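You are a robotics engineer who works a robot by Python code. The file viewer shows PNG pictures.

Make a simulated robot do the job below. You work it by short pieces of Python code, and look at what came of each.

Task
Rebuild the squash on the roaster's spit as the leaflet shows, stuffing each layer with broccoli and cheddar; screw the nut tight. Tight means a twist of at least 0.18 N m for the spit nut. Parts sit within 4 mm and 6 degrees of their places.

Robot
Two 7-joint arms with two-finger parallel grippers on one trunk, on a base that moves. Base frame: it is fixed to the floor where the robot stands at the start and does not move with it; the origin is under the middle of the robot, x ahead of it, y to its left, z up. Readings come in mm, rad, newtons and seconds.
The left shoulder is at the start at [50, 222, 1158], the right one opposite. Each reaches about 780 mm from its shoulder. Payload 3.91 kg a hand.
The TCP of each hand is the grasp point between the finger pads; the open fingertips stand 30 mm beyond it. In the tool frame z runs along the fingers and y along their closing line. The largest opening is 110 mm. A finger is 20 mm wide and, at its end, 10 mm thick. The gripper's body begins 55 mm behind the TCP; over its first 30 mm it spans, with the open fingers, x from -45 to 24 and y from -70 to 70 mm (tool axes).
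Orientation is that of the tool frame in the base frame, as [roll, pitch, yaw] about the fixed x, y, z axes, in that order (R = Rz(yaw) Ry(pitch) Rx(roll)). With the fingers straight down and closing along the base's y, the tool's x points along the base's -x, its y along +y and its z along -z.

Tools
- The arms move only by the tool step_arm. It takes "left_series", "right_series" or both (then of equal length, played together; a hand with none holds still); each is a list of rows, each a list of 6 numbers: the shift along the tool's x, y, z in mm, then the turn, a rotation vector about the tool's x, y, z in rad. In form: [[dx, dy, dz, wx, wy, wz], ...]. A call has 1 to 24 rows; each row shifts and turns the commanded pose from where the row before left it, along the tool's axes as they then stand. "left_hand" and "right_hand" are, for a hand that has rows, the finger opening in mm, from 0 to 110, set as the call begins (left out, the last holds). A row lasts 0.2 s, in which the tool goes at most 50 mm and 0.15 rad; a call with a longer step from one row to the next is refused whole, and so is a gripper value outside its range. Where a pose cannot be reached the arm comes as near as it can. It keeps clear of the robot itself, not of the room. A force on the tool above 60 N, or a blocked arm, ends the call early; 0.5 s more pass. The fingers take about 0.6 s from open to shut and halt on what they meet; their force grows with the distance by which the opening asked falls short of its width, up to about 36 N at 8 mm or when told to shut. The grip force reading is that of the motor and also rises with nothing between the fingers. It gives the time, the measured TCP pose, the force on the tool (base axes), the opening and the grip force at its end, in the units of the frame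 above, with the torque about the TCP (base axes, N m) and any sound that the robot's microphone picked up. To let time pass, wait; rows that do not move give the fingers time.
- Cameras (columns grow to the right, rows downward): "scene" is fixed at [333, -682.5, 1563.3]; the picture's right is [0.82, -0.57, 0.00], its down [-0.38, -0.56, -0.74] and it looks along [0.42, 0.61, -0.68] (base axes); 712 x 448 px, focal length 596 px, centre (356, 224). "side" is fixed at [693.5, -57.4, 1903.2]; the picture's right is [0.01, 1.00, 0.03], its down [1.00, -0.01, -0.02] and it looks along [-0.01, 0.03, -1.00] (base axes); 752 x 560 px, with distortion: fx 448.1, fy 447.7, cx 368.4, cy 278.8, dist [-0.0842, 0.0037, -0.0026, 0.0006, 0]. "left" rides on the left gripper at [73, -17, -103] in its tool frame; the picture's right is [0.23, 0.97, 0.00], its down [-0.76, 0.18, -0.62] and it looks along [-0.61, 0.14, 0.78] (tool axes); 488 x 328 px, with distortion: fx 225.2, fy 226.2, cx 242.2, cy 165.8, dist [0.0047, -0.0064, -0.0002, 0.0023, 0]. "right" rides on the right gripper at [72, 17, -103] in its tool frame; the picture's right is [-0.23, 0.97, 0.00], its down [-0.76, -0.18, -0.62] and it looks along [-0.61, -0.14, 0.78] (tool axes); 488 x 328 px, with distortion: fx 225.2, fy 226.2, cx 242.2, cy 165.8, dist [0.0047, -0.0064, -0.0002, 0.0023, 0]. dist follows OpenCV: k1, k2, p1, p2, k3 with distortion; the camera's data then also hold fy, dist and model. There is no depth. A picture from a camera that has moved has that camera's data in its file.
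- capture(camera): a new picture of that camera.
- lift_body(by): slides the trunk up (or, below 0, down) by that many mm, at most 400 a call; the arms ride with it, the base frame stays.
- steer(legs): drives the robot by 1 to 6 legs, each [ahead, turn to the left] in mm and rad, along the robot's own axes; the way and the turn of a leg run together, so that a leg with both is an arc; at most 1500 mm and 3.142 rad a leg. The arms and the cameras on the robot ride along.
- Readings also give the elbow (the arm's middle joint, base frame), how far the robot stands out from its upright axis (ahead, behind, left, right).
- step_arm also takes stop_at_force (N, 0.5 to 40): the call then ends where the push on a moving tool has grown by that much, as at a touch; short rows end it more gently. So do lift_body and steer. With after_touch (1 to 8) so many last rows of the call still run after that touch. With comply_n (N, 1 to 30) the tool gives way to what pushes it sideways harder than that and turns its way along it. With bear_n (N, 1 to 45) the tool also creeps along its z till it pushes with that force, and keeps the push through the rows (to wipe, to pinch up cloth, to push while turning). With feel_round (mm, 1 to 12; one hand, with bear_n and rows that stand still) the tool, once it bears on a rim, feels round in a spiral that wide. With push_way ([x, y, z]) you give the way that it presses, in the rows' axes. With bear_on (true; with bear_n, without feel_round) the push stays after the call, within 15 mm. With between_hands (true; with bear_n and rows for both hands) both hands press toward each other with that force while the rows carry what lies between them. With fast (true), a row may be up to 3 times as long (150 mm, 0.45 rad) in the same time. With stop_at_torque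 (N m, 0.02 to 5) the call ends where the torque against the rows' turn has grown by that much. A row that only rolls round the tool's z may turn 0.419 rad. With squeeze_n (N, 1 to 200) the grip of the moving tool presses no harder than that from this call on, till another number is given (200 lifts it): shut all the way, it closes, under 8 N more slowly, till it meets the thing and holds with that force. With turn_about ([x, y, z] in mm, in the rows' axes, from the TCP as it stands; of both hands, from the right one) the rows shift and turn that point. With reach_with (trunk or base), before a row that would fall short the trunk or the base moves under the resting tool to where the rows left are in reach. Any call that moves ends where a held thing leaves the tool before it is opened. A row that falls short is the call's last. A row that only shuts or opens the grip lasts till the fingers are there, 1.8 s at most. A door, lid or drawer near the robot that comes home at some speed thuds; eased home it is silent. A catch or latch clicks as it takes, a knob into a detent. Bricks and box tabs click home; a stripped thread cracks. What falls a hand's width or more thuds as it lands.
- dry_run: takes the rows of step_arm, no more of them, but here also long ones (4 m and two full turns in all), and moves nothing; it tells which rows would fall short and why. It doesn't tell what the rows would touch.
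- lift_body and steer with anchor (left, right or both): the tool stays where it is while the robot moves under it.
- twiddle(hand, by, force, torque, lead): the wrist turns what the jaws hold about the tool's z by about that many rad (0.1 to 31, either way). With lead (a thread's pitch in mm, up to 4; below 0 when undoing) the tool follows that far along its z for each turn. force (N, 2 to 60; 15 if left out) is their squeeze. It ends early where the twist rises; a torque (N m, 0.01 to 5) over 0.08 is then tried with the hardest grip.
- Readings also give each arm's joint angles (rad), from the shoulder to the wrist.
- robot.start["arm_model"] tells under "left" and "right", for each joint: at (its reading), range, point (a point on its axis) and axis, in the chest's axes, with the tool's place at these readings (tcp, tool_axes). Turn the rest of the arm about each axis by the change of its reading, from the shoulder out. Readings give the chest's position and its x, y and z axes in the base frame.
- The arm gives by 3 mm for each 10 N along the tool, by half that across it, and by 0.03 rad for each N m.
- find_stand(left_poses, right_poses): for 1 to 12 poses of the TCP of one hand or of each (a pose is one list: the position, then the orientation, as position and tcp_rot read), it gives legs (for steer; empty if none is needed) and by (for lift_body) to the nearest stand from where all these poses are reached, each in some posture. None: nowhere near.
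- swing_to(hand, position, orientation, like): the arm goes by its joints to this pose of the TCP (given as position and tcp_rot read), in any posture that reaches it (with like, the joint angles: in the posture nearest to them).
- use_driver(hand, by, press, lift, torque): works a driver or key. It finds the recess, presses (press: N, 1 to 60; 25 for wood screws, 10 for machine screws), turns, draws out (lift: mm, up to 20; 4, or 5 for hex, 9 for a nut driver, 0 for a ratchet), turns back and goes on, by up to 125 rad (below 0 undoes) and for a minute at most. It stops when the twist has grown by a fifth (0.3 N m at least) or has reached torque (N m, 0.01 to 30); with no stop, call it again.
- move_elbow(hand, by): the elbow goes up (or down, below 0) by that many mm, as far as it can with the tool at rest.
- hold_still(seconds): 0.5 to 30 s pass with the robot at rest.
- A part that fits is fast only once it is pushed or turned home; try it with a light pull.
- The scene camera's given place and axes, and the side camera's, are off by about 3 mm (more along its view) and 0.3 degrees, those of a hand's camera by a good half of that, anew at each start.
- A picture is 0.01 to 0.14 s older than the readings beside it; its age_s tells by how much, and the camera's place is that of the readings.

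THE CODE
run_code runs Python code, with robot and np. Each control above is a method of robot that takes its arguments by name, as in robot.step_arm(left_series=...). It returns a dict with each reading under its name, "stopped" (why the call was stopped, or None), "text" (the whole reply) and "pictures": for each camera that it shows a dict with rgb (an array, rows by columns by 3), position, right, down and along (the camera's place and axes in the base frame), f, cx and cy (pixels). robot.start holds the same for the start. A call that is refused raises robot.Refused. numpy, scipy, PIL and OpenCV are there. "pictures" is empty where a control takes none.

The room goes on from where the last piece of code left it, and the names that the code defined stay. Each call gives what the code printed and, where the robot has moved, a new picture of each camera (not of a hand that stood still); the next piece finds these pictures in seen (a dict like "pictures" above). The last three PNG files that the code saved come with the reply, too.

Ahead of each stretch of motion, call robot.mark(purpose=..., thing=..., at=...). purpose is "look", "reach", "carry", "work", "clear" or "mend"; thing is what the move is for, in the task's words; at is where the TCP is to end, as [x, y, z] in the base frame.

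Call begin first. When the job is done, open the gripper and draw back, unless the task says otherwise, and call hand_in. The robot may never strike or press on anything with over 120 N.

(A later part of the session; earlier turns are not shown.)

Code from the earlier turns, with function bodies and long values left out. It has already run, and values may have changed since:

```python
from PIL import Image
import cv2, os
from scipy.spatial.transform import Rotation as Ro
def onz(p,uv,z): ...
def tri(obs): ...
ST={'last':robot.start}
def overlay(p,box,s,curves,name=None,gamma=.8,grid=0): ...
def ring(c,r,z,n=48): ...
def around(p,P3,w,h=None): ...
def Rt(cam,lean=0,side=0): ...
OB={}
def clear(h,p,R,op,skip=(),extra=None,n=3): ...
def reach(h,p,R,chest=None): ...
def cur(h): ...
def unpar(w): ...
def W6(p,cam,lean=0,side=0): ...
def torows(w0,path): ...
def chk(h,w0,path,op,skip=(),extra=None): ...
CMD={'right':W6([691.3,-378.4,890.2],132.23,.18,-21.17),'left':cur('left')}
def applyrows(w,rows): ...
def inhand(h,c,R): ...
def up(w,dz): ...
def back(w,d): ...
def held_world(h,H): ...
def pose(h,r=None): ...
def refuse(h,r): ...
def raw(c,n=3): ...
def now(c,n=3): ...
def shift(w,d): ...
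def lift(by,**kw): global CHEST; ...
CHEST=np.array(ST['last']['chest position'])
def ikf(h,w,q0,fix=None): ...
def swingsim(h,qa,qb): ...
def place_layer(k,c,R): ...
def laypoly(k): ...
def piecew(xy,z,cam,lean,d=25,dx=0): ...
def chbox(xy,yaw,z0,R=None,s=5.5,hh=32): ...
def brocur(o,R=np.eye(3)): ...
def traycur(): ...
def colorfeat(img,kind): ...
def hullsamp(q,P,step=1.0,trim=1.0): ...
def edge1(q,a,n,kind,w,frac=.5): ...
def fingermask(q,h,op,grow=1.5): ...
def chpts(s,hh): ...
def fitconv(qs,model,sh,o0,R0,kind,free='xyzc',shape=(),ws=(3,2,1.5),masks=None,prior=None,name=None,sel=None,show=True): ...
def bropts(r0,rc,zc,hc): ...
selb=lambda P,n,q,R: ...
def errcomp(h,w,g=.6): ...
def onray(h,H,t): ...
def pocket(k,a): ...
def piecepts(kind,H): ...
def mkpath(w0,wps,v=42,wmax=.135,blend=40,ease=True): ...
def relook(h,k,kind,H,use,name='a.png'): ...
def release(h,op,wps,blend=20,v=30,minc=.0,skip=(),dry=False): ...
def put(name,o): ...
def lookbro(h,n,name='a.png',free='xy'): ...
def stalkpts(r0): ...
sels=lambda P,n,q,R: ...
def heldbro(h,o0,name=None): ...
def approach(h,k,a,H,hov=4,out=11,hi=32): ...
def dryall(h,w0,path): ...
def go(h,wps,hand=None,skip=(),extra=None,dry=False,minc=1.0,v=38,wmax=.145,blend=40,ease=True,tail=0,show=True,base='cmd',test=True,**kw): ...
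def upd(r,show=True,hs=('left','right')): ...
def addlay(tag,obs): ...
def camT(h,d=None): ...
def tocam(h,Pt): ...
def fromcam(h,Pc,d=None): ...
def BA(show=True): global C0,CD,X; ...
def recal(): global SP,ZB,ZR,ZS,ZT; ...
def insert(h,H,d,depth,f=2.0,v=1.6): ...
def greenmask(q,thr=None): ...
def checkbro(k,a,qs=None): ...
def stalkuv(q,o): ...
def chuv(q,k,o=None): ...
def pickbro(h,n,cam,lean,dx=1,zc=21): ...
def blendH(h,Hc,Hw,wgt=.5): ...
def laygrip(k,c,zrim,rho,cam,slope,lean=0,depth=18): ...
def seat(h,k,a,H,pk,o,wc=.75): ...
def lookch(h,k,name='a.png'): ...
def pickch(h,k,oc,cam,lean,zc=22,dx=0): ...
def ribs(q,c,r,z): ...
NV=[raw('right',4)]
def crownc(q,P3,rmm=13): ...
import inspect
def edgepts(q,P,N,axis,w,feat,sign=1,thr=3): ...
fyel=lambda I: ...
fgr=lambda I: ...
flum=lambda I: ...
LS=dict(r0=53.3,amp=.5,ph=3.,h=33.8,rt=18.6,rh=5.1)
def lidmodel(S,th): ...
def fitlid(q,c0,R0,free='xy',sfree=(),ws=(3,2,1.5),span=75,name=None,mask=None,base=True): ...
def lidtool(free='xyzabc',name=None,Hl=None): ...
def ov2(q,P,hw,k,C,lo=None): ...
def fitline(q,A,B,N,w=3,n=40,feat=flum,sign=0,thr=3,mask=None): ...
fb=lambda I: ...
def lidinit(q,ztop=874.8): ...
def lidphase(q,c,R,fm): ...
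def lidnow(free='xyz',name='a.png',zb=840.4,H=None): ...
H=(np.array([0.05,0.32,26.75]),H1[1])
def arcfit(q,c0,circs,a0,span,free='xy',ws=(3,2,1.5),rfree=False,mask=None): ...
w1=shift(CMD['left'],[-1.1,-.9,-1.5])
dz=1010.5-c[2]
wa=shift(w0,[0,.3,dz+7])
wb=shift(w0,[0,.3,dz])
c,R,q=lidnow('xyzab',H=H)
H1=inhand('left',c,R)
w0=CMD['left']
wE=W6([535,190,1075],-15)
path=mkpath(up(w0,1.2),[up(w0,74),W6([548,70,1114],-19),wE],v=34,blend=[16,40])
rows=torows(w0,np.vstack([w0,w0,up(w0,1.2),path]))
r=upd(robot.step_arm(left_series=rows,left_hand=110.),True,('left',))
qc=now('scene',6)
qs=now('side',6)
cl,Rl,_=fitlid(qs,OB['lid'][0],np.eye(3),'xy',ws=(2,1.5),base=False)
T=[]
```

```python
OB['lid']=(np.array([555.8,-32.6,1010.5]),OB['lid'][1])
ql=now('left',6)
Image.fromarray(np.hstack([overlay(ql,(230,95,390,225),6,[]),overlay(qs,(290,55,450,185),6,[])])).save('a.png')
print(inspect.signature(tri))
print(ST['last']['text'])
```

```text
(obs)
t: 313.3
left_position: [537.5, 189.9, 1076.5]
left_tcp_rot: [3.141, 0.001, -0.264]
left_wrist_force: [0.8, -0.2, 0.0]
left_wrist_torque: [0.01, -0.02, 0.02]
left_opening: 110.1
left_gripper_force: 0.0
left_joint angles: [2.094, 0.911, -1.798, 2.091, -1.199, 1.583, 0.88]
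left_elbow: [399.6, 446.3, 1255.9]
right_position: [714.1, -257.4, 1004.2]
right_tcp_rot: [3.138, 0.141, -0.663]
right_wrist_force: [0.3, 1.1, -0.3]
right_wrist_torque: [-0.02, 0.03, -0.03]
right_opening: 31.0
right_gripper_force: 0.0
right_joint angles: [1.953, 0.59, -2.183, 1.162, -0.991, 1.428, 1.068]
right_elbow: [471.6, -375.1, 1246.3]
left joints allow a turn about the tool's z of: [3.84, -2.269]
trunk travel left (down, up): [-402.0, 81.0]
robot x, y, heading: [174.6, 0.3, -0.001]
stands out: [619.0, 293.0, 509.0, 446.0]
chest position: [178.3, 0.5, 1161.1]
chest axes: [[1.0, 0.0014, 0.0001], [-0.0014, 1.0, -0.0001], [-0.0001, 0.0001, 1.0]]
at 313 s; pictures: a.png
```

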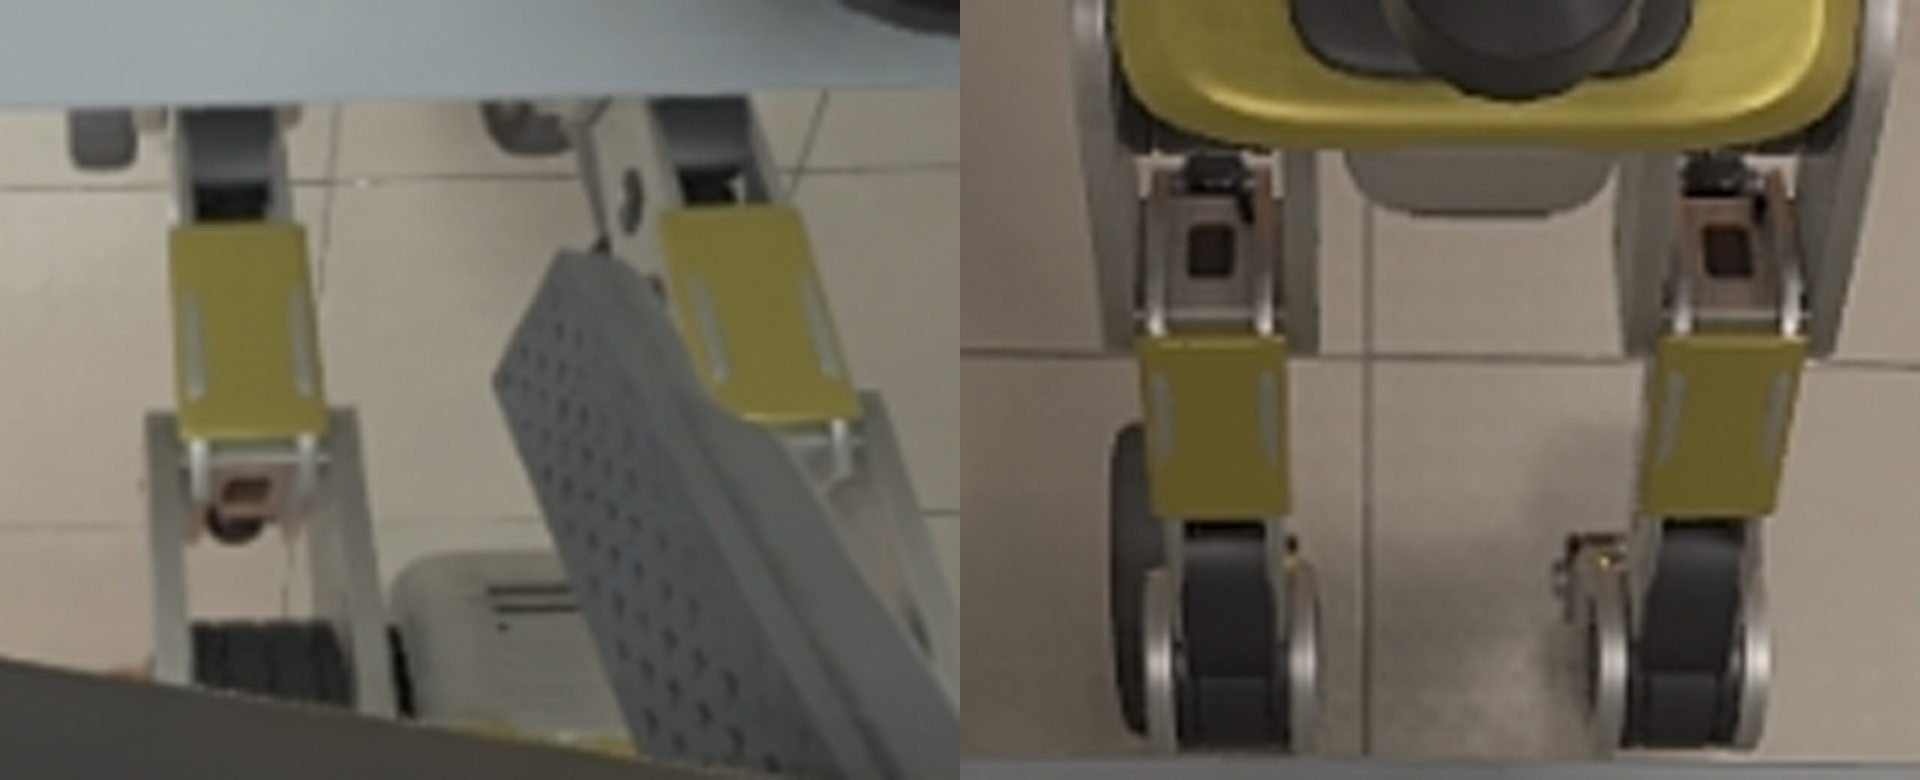

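```python
def L_(x,y): return np.array([230+x/6-.5,95+y/6-.5])
def S_(x,y): return np.array([290+(x-960)/6-.5,55+y/6-.5])
for nm,a,b in [('cover top outer',L_(180,438),S_(1803,338)),('cover bottom outer',L_(170,226),S_(1772,515)),('thigh end',L_(148,412),S_(1833,358))]:
    print(nm,tri([(ql,a),(qs,b)]))
for z in (800,900,1000,1050): print('waist front if at z',z,onz(qs,S_(1480,150)[None],z))
for z in (1150,1200,1250,1300): print('chest front if at z',z,onz(qs,np.array([[388,55.]]),z))
for z in (100,200,300): print('knee front if at z',z,onz(qs,S_(1700,750)[None],z))
def prot(w):
    p,R=unpar(w); return [*map(float,p),*map(float,Ro.from_matrix(R).as_euler('xyz'))]
wc=OB['washer'][0]; nc=OB['nut'][0]
for cam,lean in [(-135,15),(-125,12)]:
    wW=piecew(wc[:2],wc[2]+5,cam,lean,d=26.5,dx=3)
    print(cam,lean,clear('right',*unpar(wW),28,skip=('washer',),n=4),[round(reach('right',*unpar(wW),CHEST+[dx,0,0])) for dx in (70,85,100)])
    print(robot.find_stand(right_poses=[prot(wW),prot(up(wW,60)),prot(W6([nc[0],nc[1],885],0)),prot(W6([555,-32,1100],90))]))
```

```text
cover top outer (array([218.6 , 151.46, 695.85]), array([ 0.02, -0.02,  0.02, -0.01]))
cover bottom outer (array([267.99, 151.8 , 590.6 ]), array([-0.26,  0.25, -0.27,  0.23]))
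thigh end (array([223.49, 166.59, 683.09]), array([-0.3 ,  0.21, -0.3 ,  0.18]))
waist front if at z 800 [[179.41  -1.32 800.  ]]
waist front if at z 900 [[225.96  -6.54 900.  ]]
waist front if at z 1000 [[ 272.52  -11.77 1000.  ]]
waist front if at z 1050 [[ 295.8   -14.39 1050.  ]]
chest front if at z 1150 [[ 298.29    1.3  1150.  ]]
chest front if at z 1200 [[ 324.5   -2.7 1200. ]]
chest front if at z 1250 [[ 350.7    -6.71 1250.  ]]
chest front if at z 1300 [[ 376.9   -10.71 1300.  ]]
knee front if at z 100 [[270.1  180.06 100.  ]]
knee front if at z 200 [[293.55 166.8  200.  ]]
knee front if at z 300 [[316.99 153.54 300.  ]]
-135 15 [('table', -0.0), ('leaflet', 15.8), ('tray', 82.8)] [588, 574, 559]
{'stopped': None, 'text': 'legs: [[75.0, 0.0], [0.0, 0.524]]\nby: -100.0', 'legs': [[75.0, 0.0], [0.0, 0.524]], 'by': -100.0, 'pictures': {}}
-125 12 [('table', 0.3), ('leaflet', 18.1), ('tray', 94.7)] [601, 587, 572]
{'stopped': None, 'text': 'legs: [[75.0, 0.0], [0.0, 0.524]]\nby: 0.0', 'legs': [[75.0, 0.0], [0.0, 0.524]], 'by': 0.0, 'pictures': {}}
at 313 s; pictures: scene, side
```

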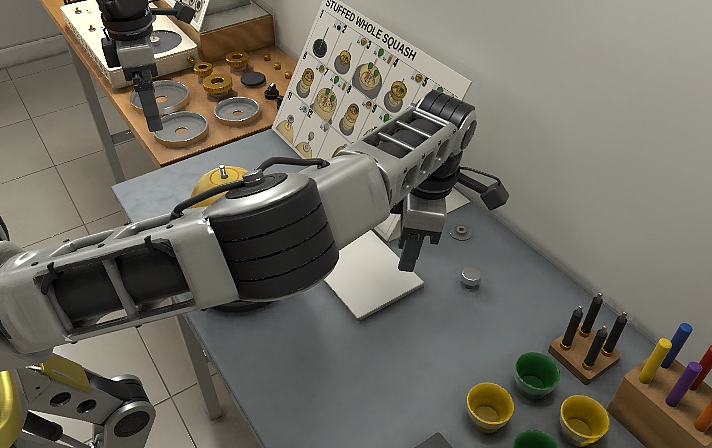

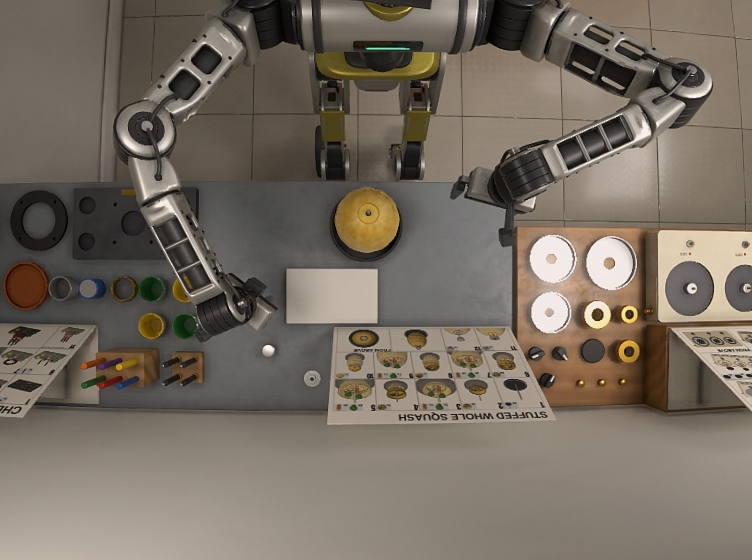

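```python
robot.mark(purpose='reach',thing='washer',at=[910.,-168.,871.])
r=robot.steer(legs=[[108.,0.]]); print(r['text'])
r=upd(r); CHEST=np.array(r['chest position'])
for h in CMD: print(h,cur(h)-CMD[h])
```

```text
t: 314.8
left_position: [642.1, 191.9, 1075.9]
left_tcp_rot: [3.141, 0.003, -0.262]
left_wrist_force: [0.1, 0.2, 0.8]
left_wrist_torque: [-0.02, -0.04, -0.02]
left_opening: 110.1
left_gripper_force: 0.0
left_joint angles: [2.094, 0.908, -1.798, 2.089, -1.199, 1.583, 0.881]
left_elbow: [506.1, 447.7, 1256.5]
right_position: [820.1, -255.2, 1004.6]
right_tcp_rot: [3.138, 0.141, -0.661]
right_wrist_force: [-0.2, 0.1, 0.9]
right_wrist_torque: [-0.01, 0.0, 0.06]
right_opening: 31.0
right_gripper_force: 0.1
right_joint angles: [1.953, 0.588, -2.183, 1.162, -0.991, 1.428, 1.068]
right_elbow: [579.2, -371.1, 1245.2]
trunk travel left (down, up): [-402.0, 80.0]
robot x, y, heading: [280.4, 3.5, 0.002]
stands out: [619.0, 293.0, 509.0, 446.0]
chest position: [284.1, 0.3, 1160.2]
chest axes: [[1.0, 0.0033, -0.0003], [-0.0033, 1.0, 0.0], [0.0003, 0.0, 1.0]]
left pose [ 642.73  191.31 1075.86  -15.02    0.15   -0.12] F [0.1, 0.2, 0.8] T [-0.02, -0.04, -0.02] op 110.1 gf 0.0 q [ 2.09  0.91 -1.8   2.09 -1.2   1.58  0.88] elb [506.1, 447.7, 1256.5]
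right pose [ 820.36 -255.14 1004.4   -37.87    8.05   -0.18] F [-0.2, 0.1, 0.9] T [-0.01, 0.0, 0.06] op 31.0 gf 0.1 q [ 1.95  0.59 -2.18  1.16 -0.99  1.43  1.07] elb [579.2, -371.1, 1245.2]
t 314.8 stopped: None chest [284.1, 0.3, 1160.2]
right [105.36  -0.14  -0.6    0.13   0.05  -0.18]
left [107.73   1.31   0.86  -0.02   0.15  -0.12]
at 315 s; pictures: scene, right, left, side
```

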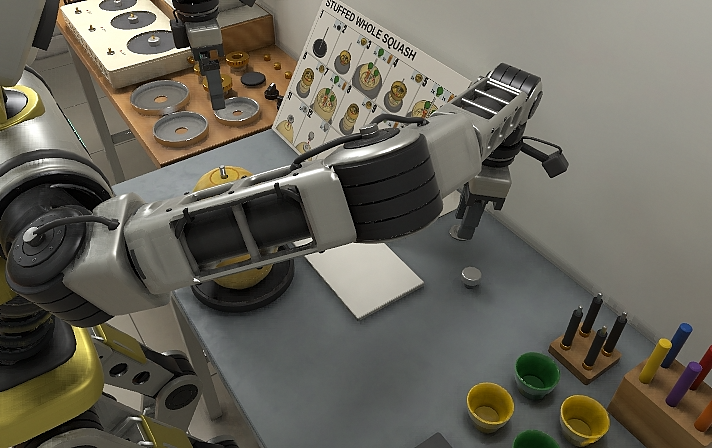

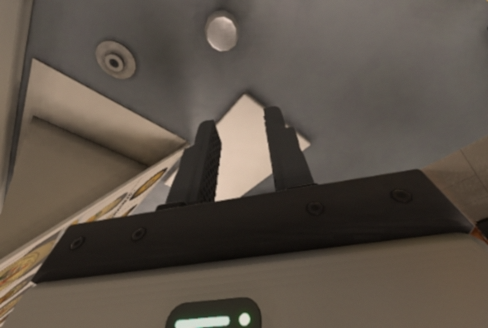

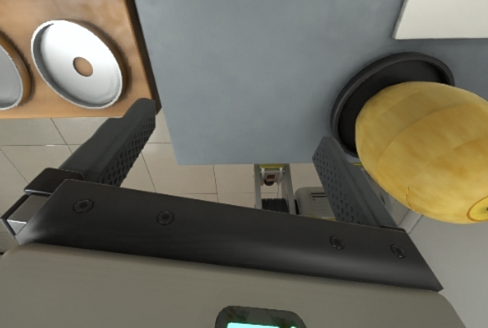

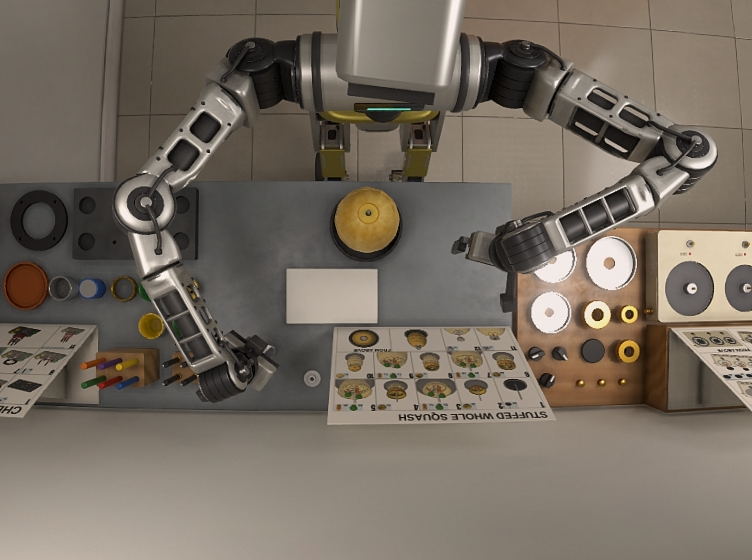

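```python
for h in CMD:
    rel=CMD[h][:2]-[178.3,.5]; a=.0019; CMD[h]=CMD[h].copy(); CMD[h][:2]=np.array([284.1,.3])+[rel[0]-a*rel[1],rel[1]+a*rel[0]]; CMD[h][3]+=np.degrees(a); print(h,cur(h)-CMD[h])
q=now('right',10); QW=[q]; qc=now('scene',10)
wc=OB['washer'][0]; nc=OB['nut'][0]
def wcur(c,R=np.eye(3)): return [c+ring(np.zeros(3),r_,z_)@R.T for r_,z_ in [(20,0),(20,2),(8.5,2),(8.5,8),(4.6,8)]]
def ncur(c,R=np.eye(3)): return [c+ring(np.zeros(3),r_,z_)@R.T for r_,z_ in [(8,0),(15,13),(15,25)]]
A=np.hstack([overlay(q,around(q,wc,26),16,wcur(wc),gamma=.8),overlay(q,around(q,wc,26),16,[],gamma=.8)])
B=np.hstack([overlay(q,around(q,nc+[0,0,15],26),16,ncur(nc),gamma=.8),overlay(q,around(q,nc+[0,0,15],26),16,[],gamma=.8)])
Image.fromarray(A).save('a.png'); Image.fromarray(B).save('b.png')
T=[cv2.resize(overlay(qq,around(qq,nc+[0,0,12],hw),16,[],gamma=.8),(600,600)) for qq,hw in [(qc,18)]+[(x,22) for x in NV]]
Image.fromarray(np.hstack(T)).save('c.png')
```

```text
right [-0.93 -0.96 -0.6   0.02  0.05 -0.18]
left [ 2.29  0.84  0.86 -0.13  0.15 -0.12]
at 315 s; pictures: a.png, b.png, c.png
```

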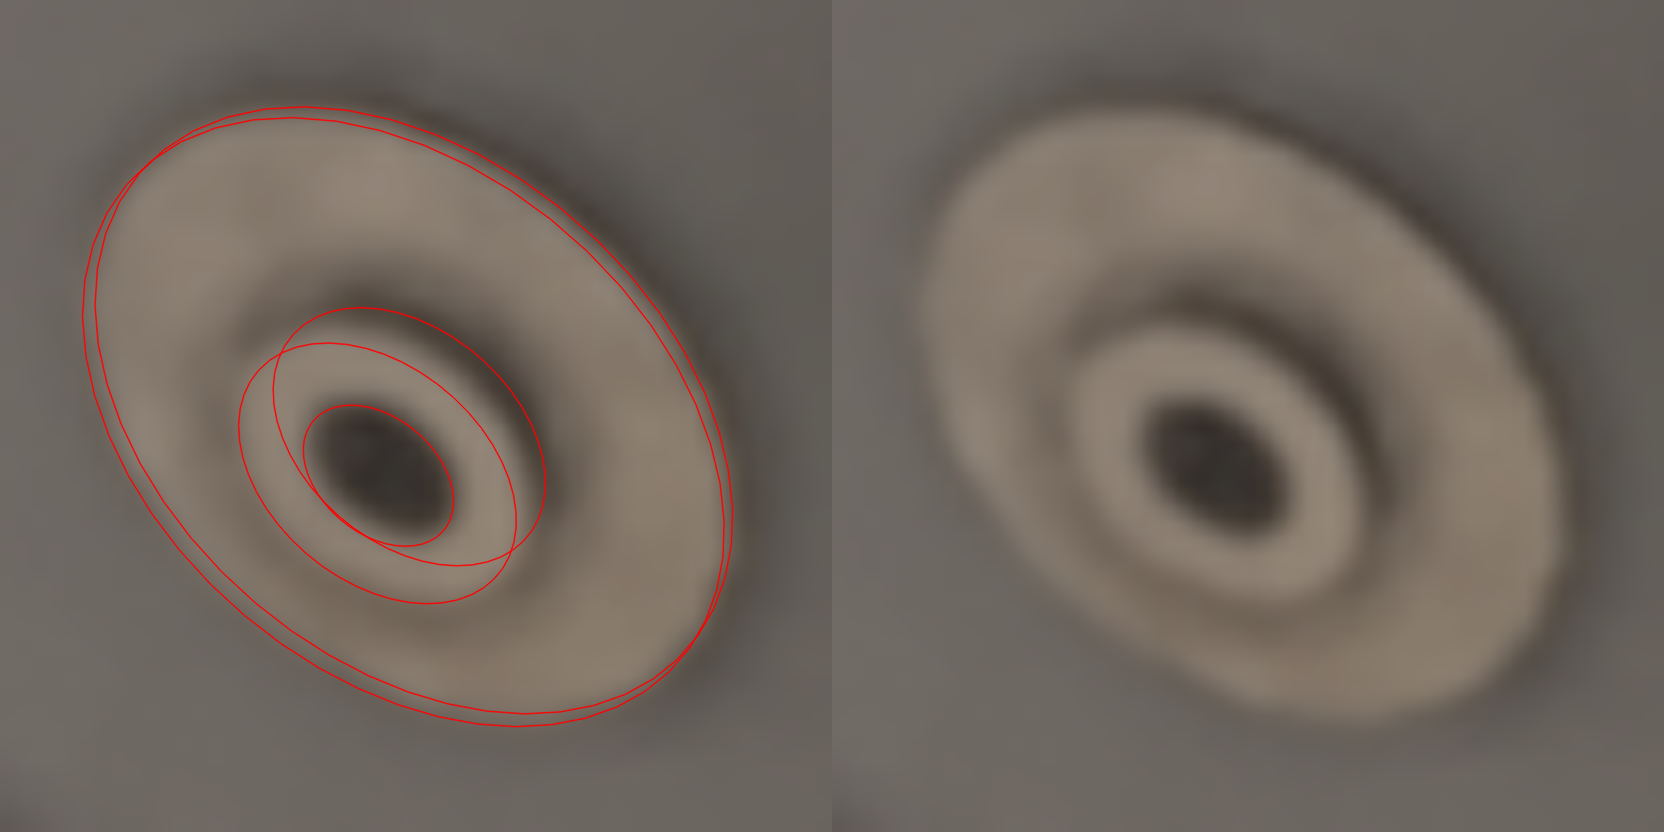

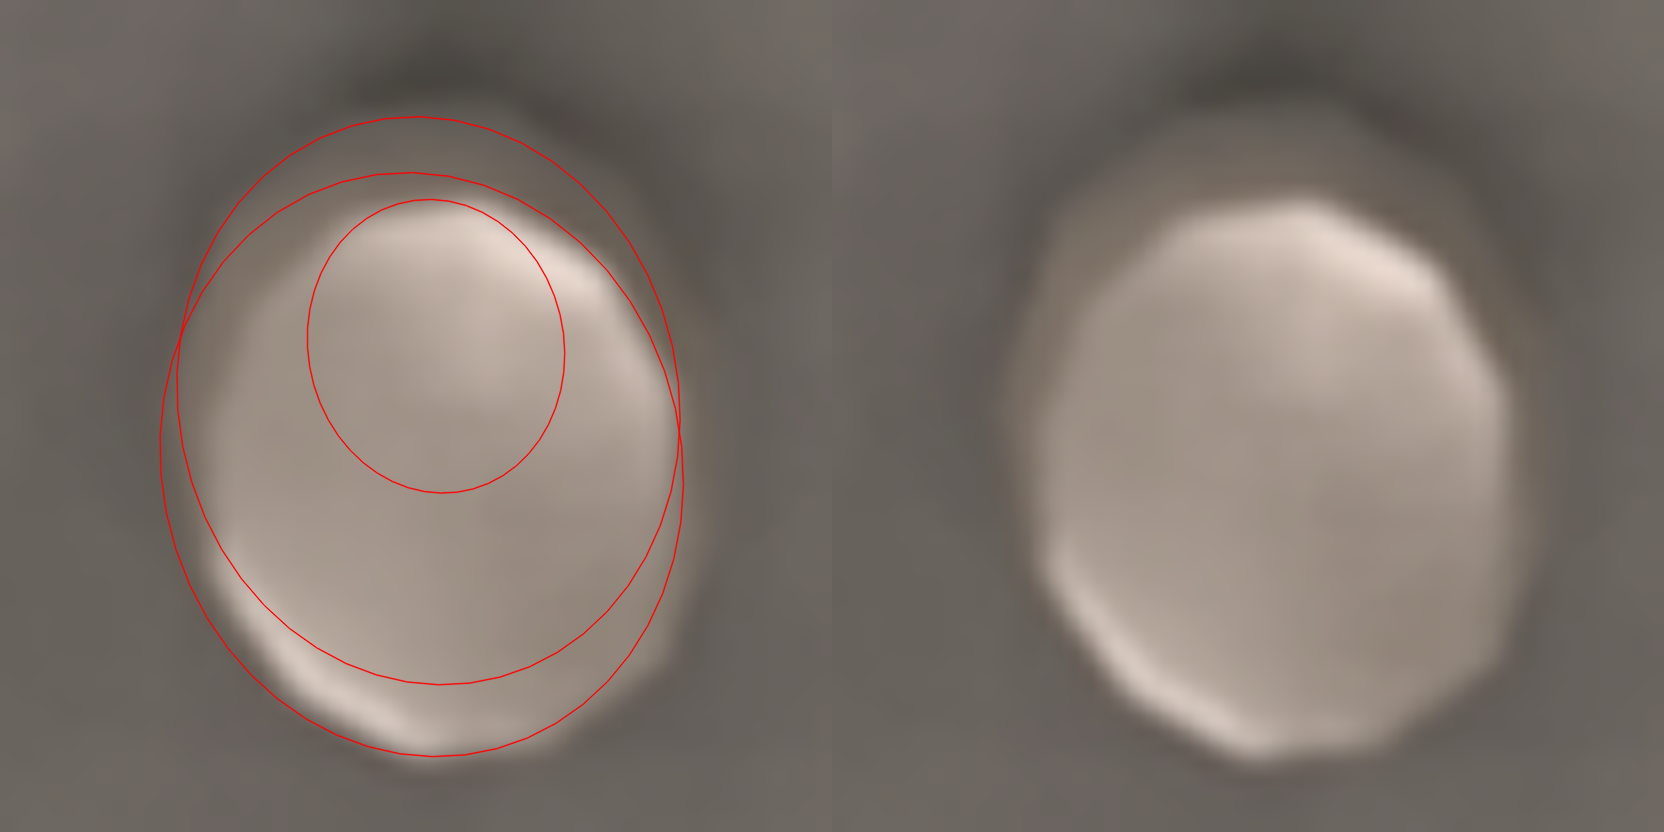

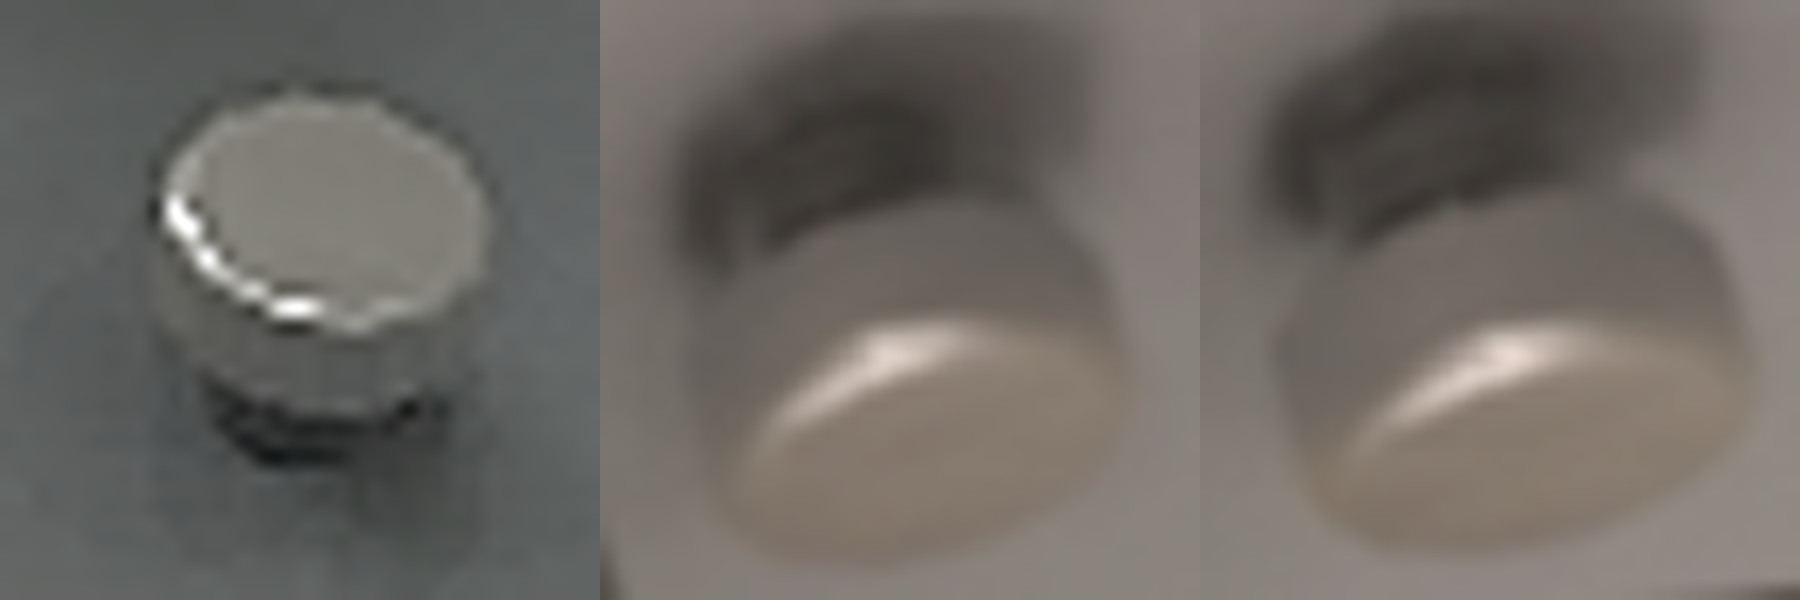

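```python
fred=lambda I:I[...,0]
WS=[(20,2,fred,-1,180),(9,7.5,fred,-1,180),(4.5,7.5,fred,1,180)]
cw,rs=arcfit(q,wc,WS,0,180,free='xy',rfree=True,ws=(1.5,1.5))
for zb in (6.5,7,7.5,8,8.5):
    arcfit(q,wc,[(rs[0],2,fred,-1,180),(rs[2],zb,fred,1,180)],0,180,free='xy',ws=(1.5,1.5))
def washw(c,cam,lean,dx=4,gap=.6):
    R=Rt(cam,lean); p=np.r_[c[:2],c[2]+5]-R[:,2]*27-R[:,0]*dx
    low=(p+R@np.array([10,0,30]))[2]; p=p-R[:,2]*((c[2]+2+gap-low)/-R[2,2]); return W6(p,cam,lean,0)
wc=np.r_[cw[:2],840.4]; OB['washer']=(wc,np.array([[0,0],[20,0],[20,2],[9,2],[9,7.5],[0,7.5]]))
for cam,lean in [(-125,12),(-120,11),(-130,12),(-115,11)]:
    wW=washw(wc,cam,lean); print(wW,clear('right',*unpar(wW),31,n=4),round(reach('right',*unpar(wW))), unpar(wW)[1].T@(wc+[0,0,5.5]-wW[:3]))
wW=washw(wc,-125,12); wH=up(wW,14)
go('right',[W6([880,-205,950],-105,11),up(wH,16),wH,wW],dry=True,blend=[40,10,1])
```

```text
arc c [ 913.99 -163.83  840.74] r [19.76  8.72  4.43] n [72, 32, 16] mad 0.13
arc c [ 913.97 -163.83  840.74] r [19.76  4.43] n [71, 15] mad 0.16
arc c [ 913.97 -163.82  840.74] r [19.76  4.43] n [71, 15] mad 0.14
arc c [ 913.98 -163.83  840.74] r [19.76  4.43] n [71, 15] mad 0.14
arc c [ 913.96 -163.89  840.74] r [19.76  4.43] n [71, 15] mad 0.13
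arc c [ 913.94 -163.95  840.74] r [19.76  4.43] n [71, 15] mad 0.12
[ 912.79 -165.53  874.42 -125.     12.      0.  ] [('washer', 0.6), ('table', 2.4), ('leaflet', 18.2), ('tray', 96.8)] 565 [ 3.9  -0.   28.33]
[ 913.21 -165.18  874.36 -120.     11.      0.  ] [('washer', 0.6), ('table', 2.4), ('leaflet', 19.8), ('tray', 98.5)] 570 [ 3.9  -0.   28.23]
[ 912.65 -165.42  874.42 -130.     12.      0.  ] [('washer', 0.6), ('table', 2.4), ('leaflet', 15.2), ('tray', 93.6)] 563 [ 3.9  -0.   28.33]
[ 913.33 -165.24  874.36 -115.     11.      0.  ] [('washer', 0.6), ('table', 2.4), ('leaflet', 23.1), ('tray', 98.8)] 573 [ 3.9  -0.   28.23]
15 rows; clearance [('washer', (0.6, 14)), ('table', (2.4, 14)), ('leaflet', (15.3, 12)), ('tray', (96.6, 8)), ('arm', (206.3, 14))]
every row is in reach
at 315 s; pictures: scene, side
```

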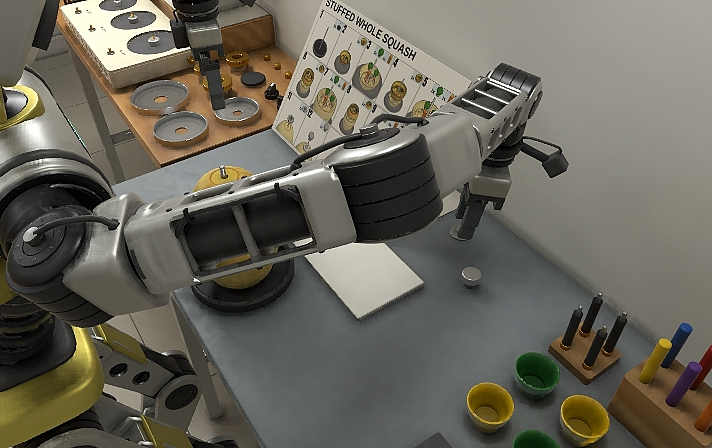

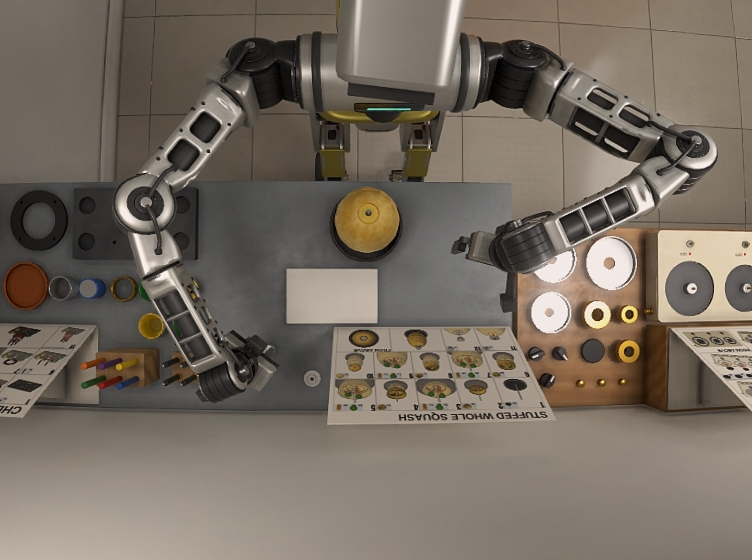

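```python
wW=washw(wc,-123,11.5); wH=up(wW,12)
robot.mark(purpose='reach',thing='washer',at=list(map(float,wW[:3])))
r=go('right',[W6([882,-210,950],-105,11),back(wH,18),wH],hand=27,blend=[40,10],tail=1,minc=8)
q=now('right',8); QW.append(q); fm=fingermask(q,'right',27)
WS=[(19.8,2,fred,-1,180),(8.8,7.5,fred,-1,70),(4.45,7.5,fred,1,180)]
cw,rs=arcfit(q,wc,WS,-123,180,free='xy',rfree=True,ws=(2.5,1.5,1.5),mask=fm)
def wcur(c,R=np.eye(3)): return [c+ring(np.zeros(3),r_,z_)@R.T for r_,z_ in [(19.8,0),(19.8,2),(8.8,2),(8.8,7.5),(4.45,7.5)]]
Image.fromarray(np.hstack([overlay(q,around(q,cw,40),11,wcur(cw),gamma=.8),overlay(q,around(q,cw,40),11,[],gamma=.8)])).save('a.png')
```

```text
15 rows; clearance [('washer', (9.1, 13)), ('table', (14.4, 13)), ('leaflet', (17.0, 12)), ('tray', (98.8, 8)), ('arm', (206.8, 13))]
right pose [ 912.22 -164.96  884.66 -122.89   11.27   -0.13] F [-0.1, 0.4, 0.5] T [0.0, 0.03, 0.01] op 26.5 gf 0.1 q [ 1.59  0.24 -2.15  0.68 -0.95  1.09  2.44] elb [627.8, -274.7, 1158.1]
t 318.1 stopped: None chest [285.3, -0.4, 1162.8]
  > right joints allow a turn about the tool's z of: [0.698, -5.411]
   to goal [-0.78  0.39 -1.74  0.11 -0.23 -0.13]  to cmd [-0.78  0.39 -1.74  0.11 -0.23 -0.13]
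arc c [ 914.17 -162.57  840.4 ] r [20.06  8.8   4.54] n [52, 11, 16] mad 0.13
at 318 s; pictures: scene, right, side, a.png
```

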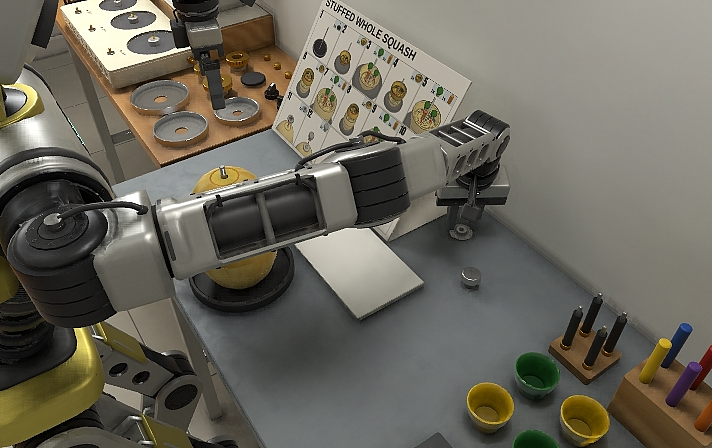

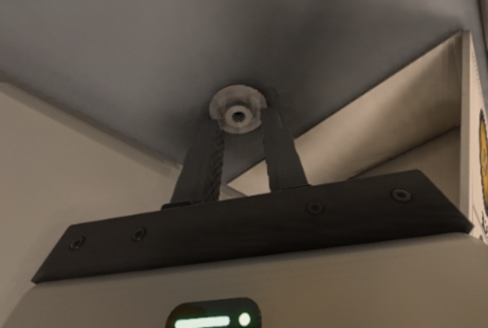

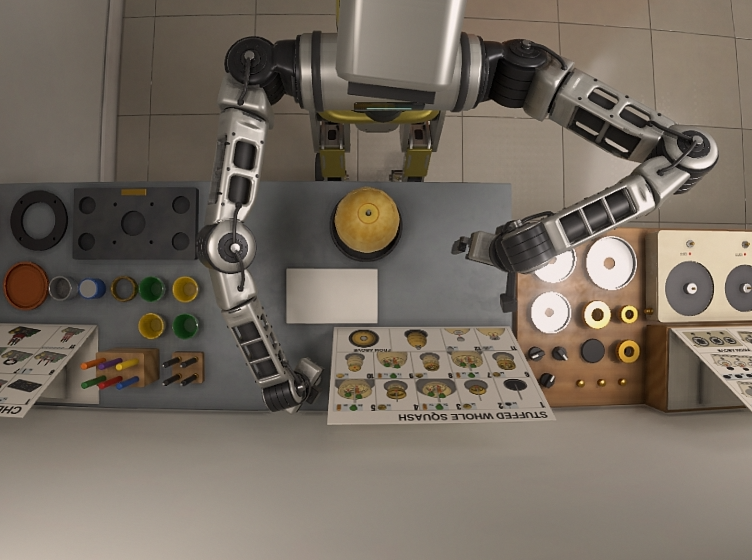

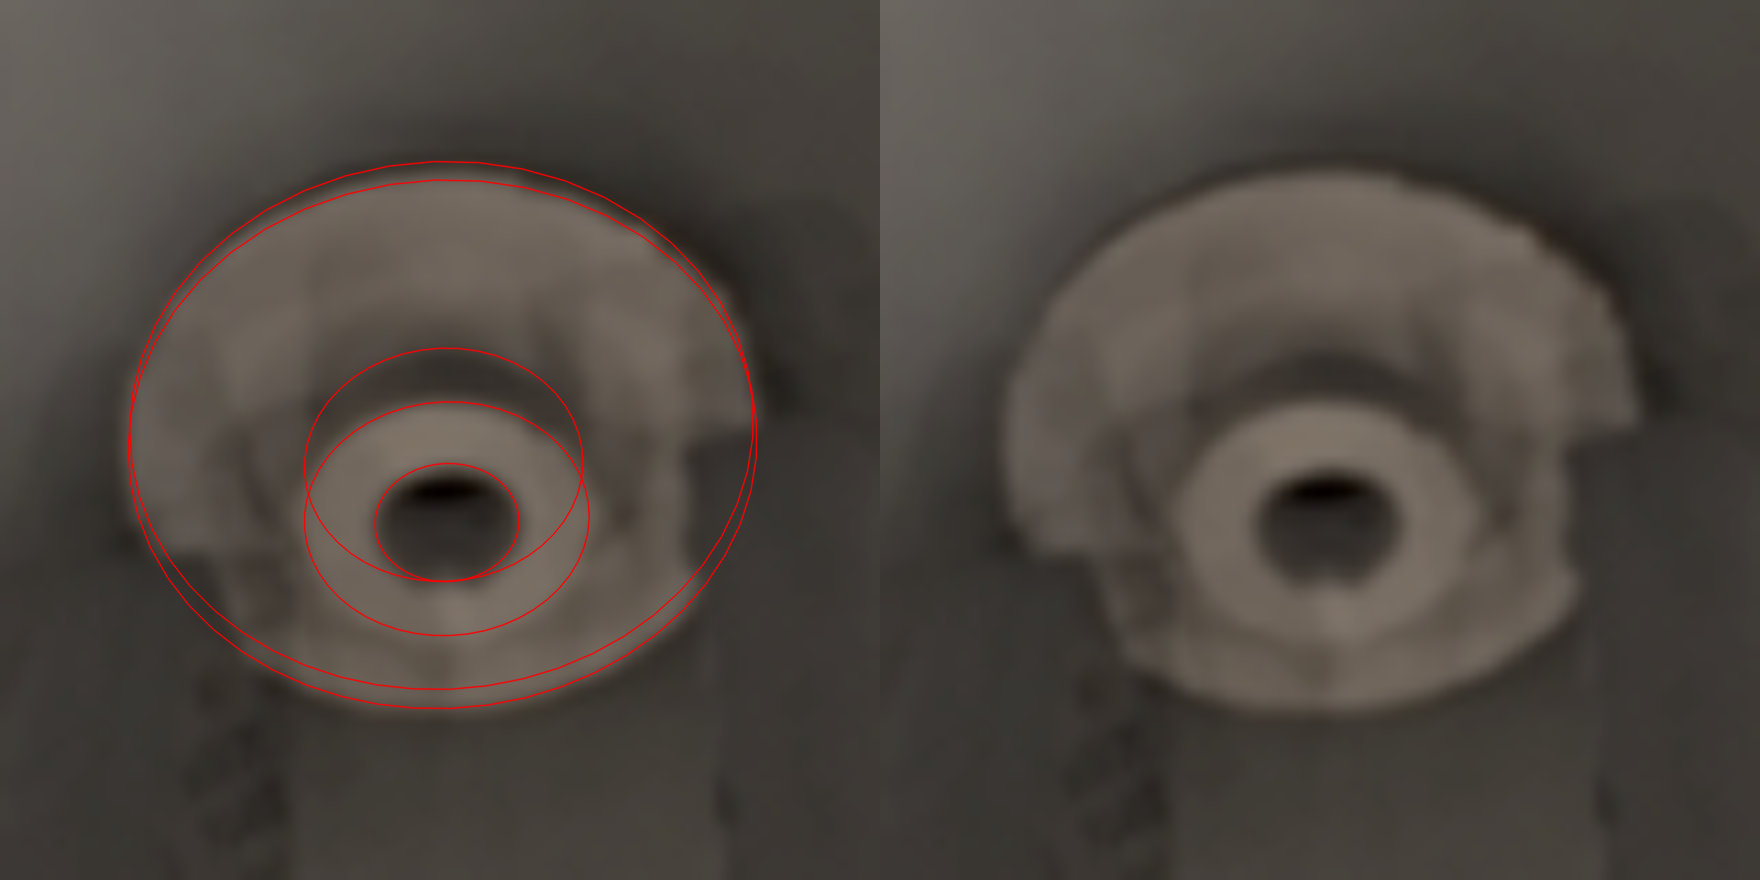

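```python
wW=washw(cw,-123,11.5); d=(wW-cur('right'))[:3]; print(d)
w0=CMD['right']; w1=shift(w0,[d[0],d[1],d[2]+3]); w2=shift(w0,[d[0],d[1],d[2]-2.2])
path=np.vstack([mkpath(w0,[w1],v=3,ease=False),mkpath(w1,[w2],v=1.0,ease=False)]); rows=torows(w0,path); print(len(rows))
r=upd(robot.step_arm(right_series=rows,stop_at_force=2.),True,('right',)); CMD['right']=cur('right') if r['stopped'] else applyrows(w0,rows)
def washnow(c0,name='a.png',free='xy'):
    q=now('right',6); fm=fingermask(q,'right',ST['last']['right_opening'])
    c,rs=arcfit(q,c0,[(20,2,fred,-1,80),(8.9,7.9,fred,-1,60),(4.5,7.9,fred,1,180)],cur('right')[3]-8,180,free=free,ws=(2.5,1.5,1.5),mask=fm)
    C=[c+ring(np.zeros(3),r_,z_) for r_,z_ in [(20,2),(8.9,7.9),(4.5,7.9)]]
    Image.fromarray(np.hstack([overlay(q,around(q,c,44),10,C,gamma=.7),overlay(q,around(q,c,44),10,[],gamma=.7)])).save(name)
    p,Rh=pose('right'); print('washer in tool',Rh.T@(c-p),'lowest finger corner',(p+Rh@[10,0,30])[2]); return c,q
cw2,q=washnow(cw)
```

```text
[  0.96   0.86 -10.26]
9
right pose [ 912.25 -165.91  873.83 -122.88   11.29   -0.09] F [-0.5, -0.3, 1.8] T [0.0, 0.0, -0.03] op 26.4 gf 0.1 q [ 1.56  0.23 -2.15  0.65 -0.95  1.07  2.43] elb [628.8, -271.8, 1149.5]
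t 320.1 stopped: None chest [285.1, -0.3, 1162.8]
  > right joints allow a turn about the tool's z of: [0.698, -5.411]
arc c [ 914.18 -163.16  840.4 ] r [20.   8.9  4.5] n [26, 12, 16] mad 0.2
washer in tool [ 3.26 -0.17 33.44] lowest finger corner 842.4529727965504
at 320 s; pictures: scene, right, side, a.png
```

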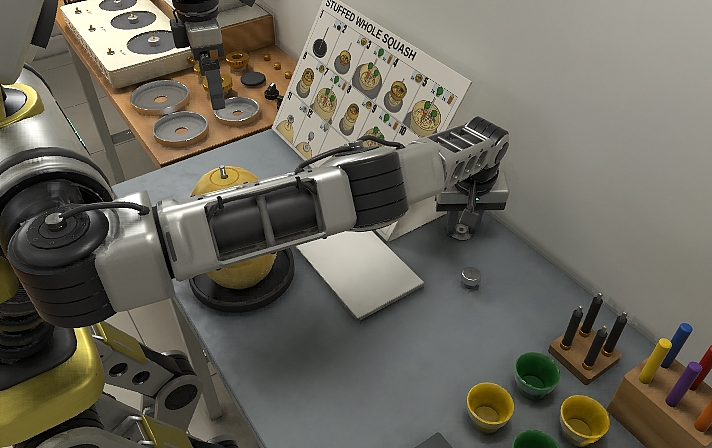

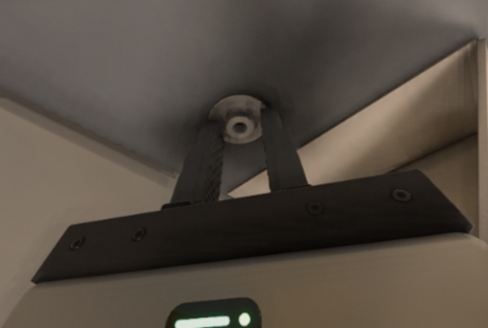

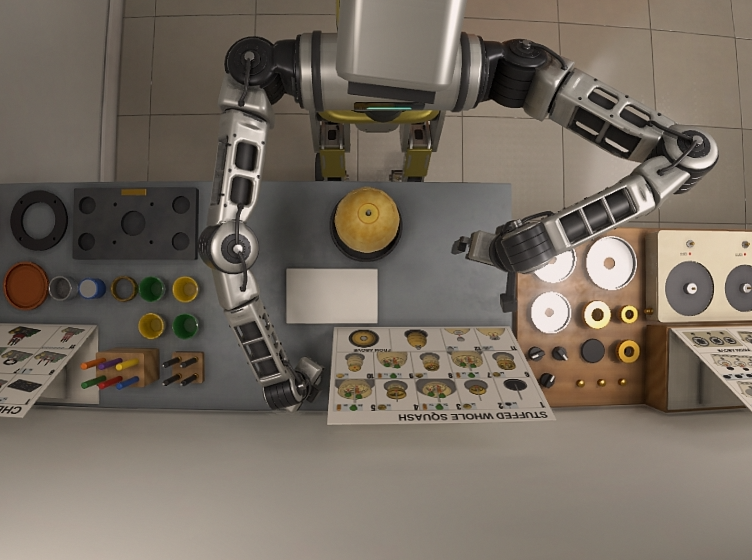

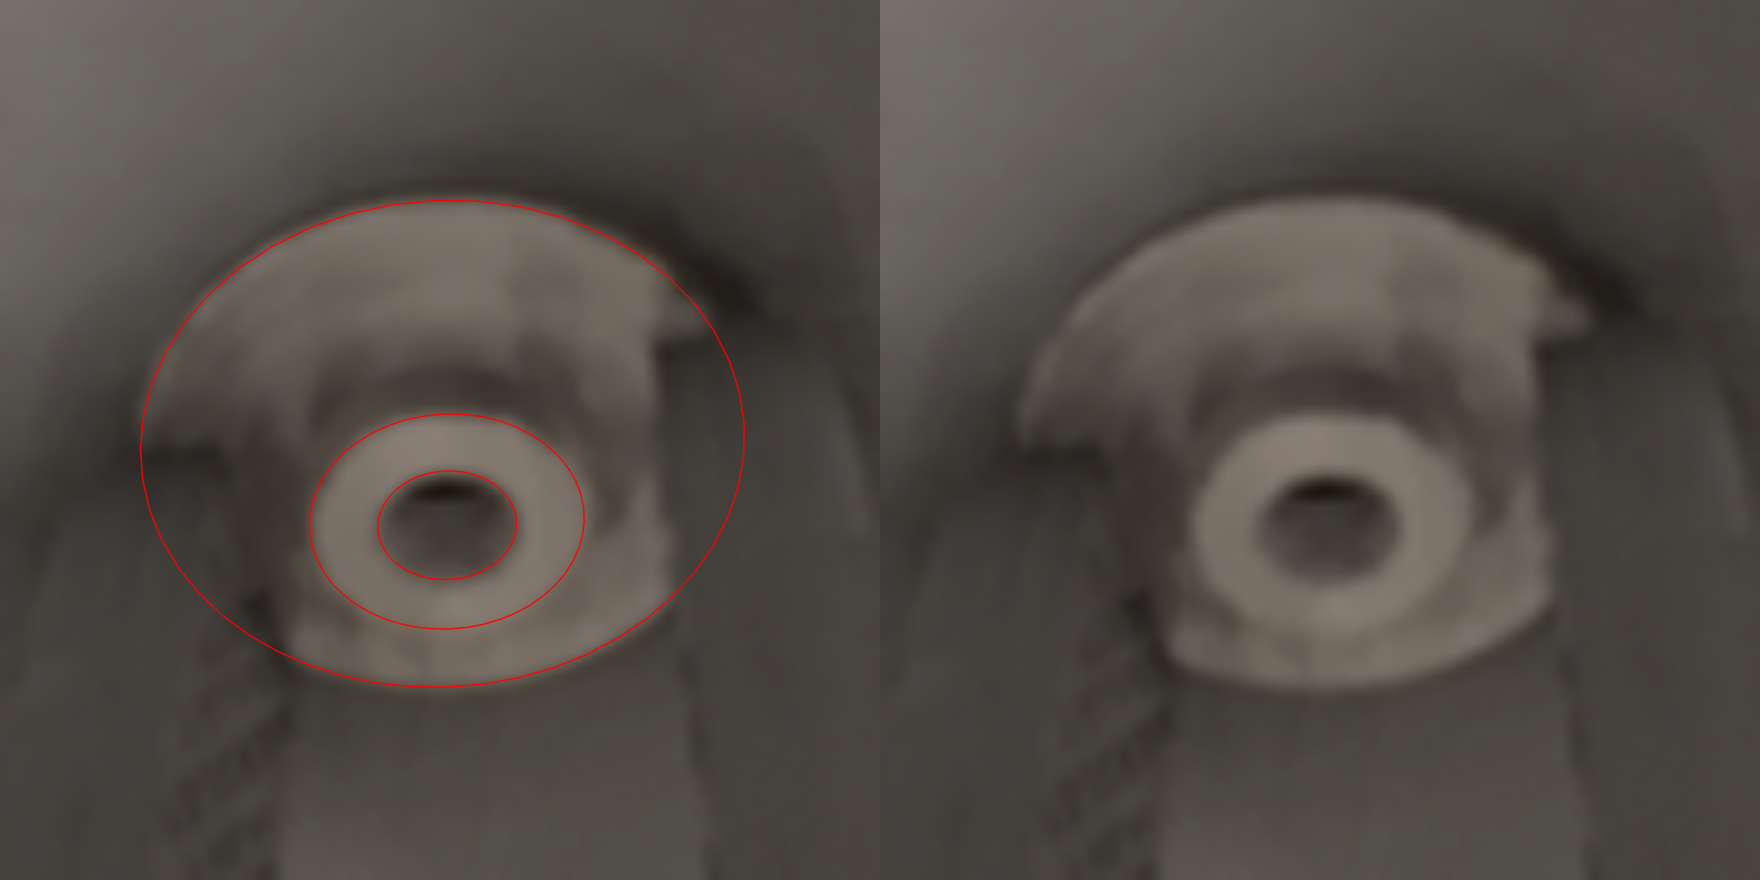

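```python
w0=CMD['right']; w1=up(w0,.7)
r=upd(robot.step_arm(right_series=torows(w0,np.array([w1])),right_hand=0.,squeeze_n=20),True,('right',)); CMD['right']=w1
cw3,q=washnow(cw2); H=inhand('right',cw3,np.eye(3)); print(H[0])
robot.mark(purpose='carry',thing='washer',at=[555.,-32.,1078.])
r=go('right',[back(CMD['right'],22)],v=9,skip=('washer','table'))
cw4,q=washnow(held_world('right',H)[0],'b.png',free='xyz')
```

```text
right pose [ 912.26 -165.74  873.93 -122.92   11.33    0.01] F [0.7, 0.1, 2.9] T [-0.02, 0.02, -0.01] op 17.1 gf 17.5 q [ 1.57  0.23 -2.15  0.65 -0.95  1.07  2.43] elb [628.7, -276.5, 1146.7]
t 321.0 stopped: None chest [285.1, -0.3, 1162.8]
  > right joints allow a turn about the tool's z of: [0.698, -5.411]
arc c [ 913.36 -162.65  840.4 ] r [20.   8.9  4.5] n [31, 9, 16] mad 0.2
washer in tool [ 3.45  0.76 33.5 ] lowest finger corner 842.545863761129
[ 3.45  0.76 33.5 ]
4 rows; clearance [('leaflet', (18.0, 0)), ('tray', (103.4, 0)), ('arm', (205.1, 0))]
right pose [ 909.17 -170.01  895.47 -122.9    11.32    0.05] F [0.6, -0.3, -1.0] T [0.03, 0.0, 0.0] op 17.1 gf 17.7 q [ 1.62  0.27 -2.16  0.73 -0.96  1.08  2.46] elb [625.9, -283.8, 1167.8]
t 322.1 stopped: None chest [285.3, -0.4, 1162.7]
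  > right joints allow a turn about the tool's z of: [0.524, -5.411]
   to goal [-2.4  -1.84 -0.71  0.1  -0.18  0.05]  to cmd [-2.4  -1.84 -0.71  0.1  -0.18  0.05]
arc c [ 908.52 -169.16  865.89] r [20.   8.9  4.5] n [30, 9, 16] mad 0.17
washer in tool [ 5.45  1.04 29.08] lowest finger corner 864.0957625532494
at 322 s; pictures: scene, right, side, a.png, b.png
```

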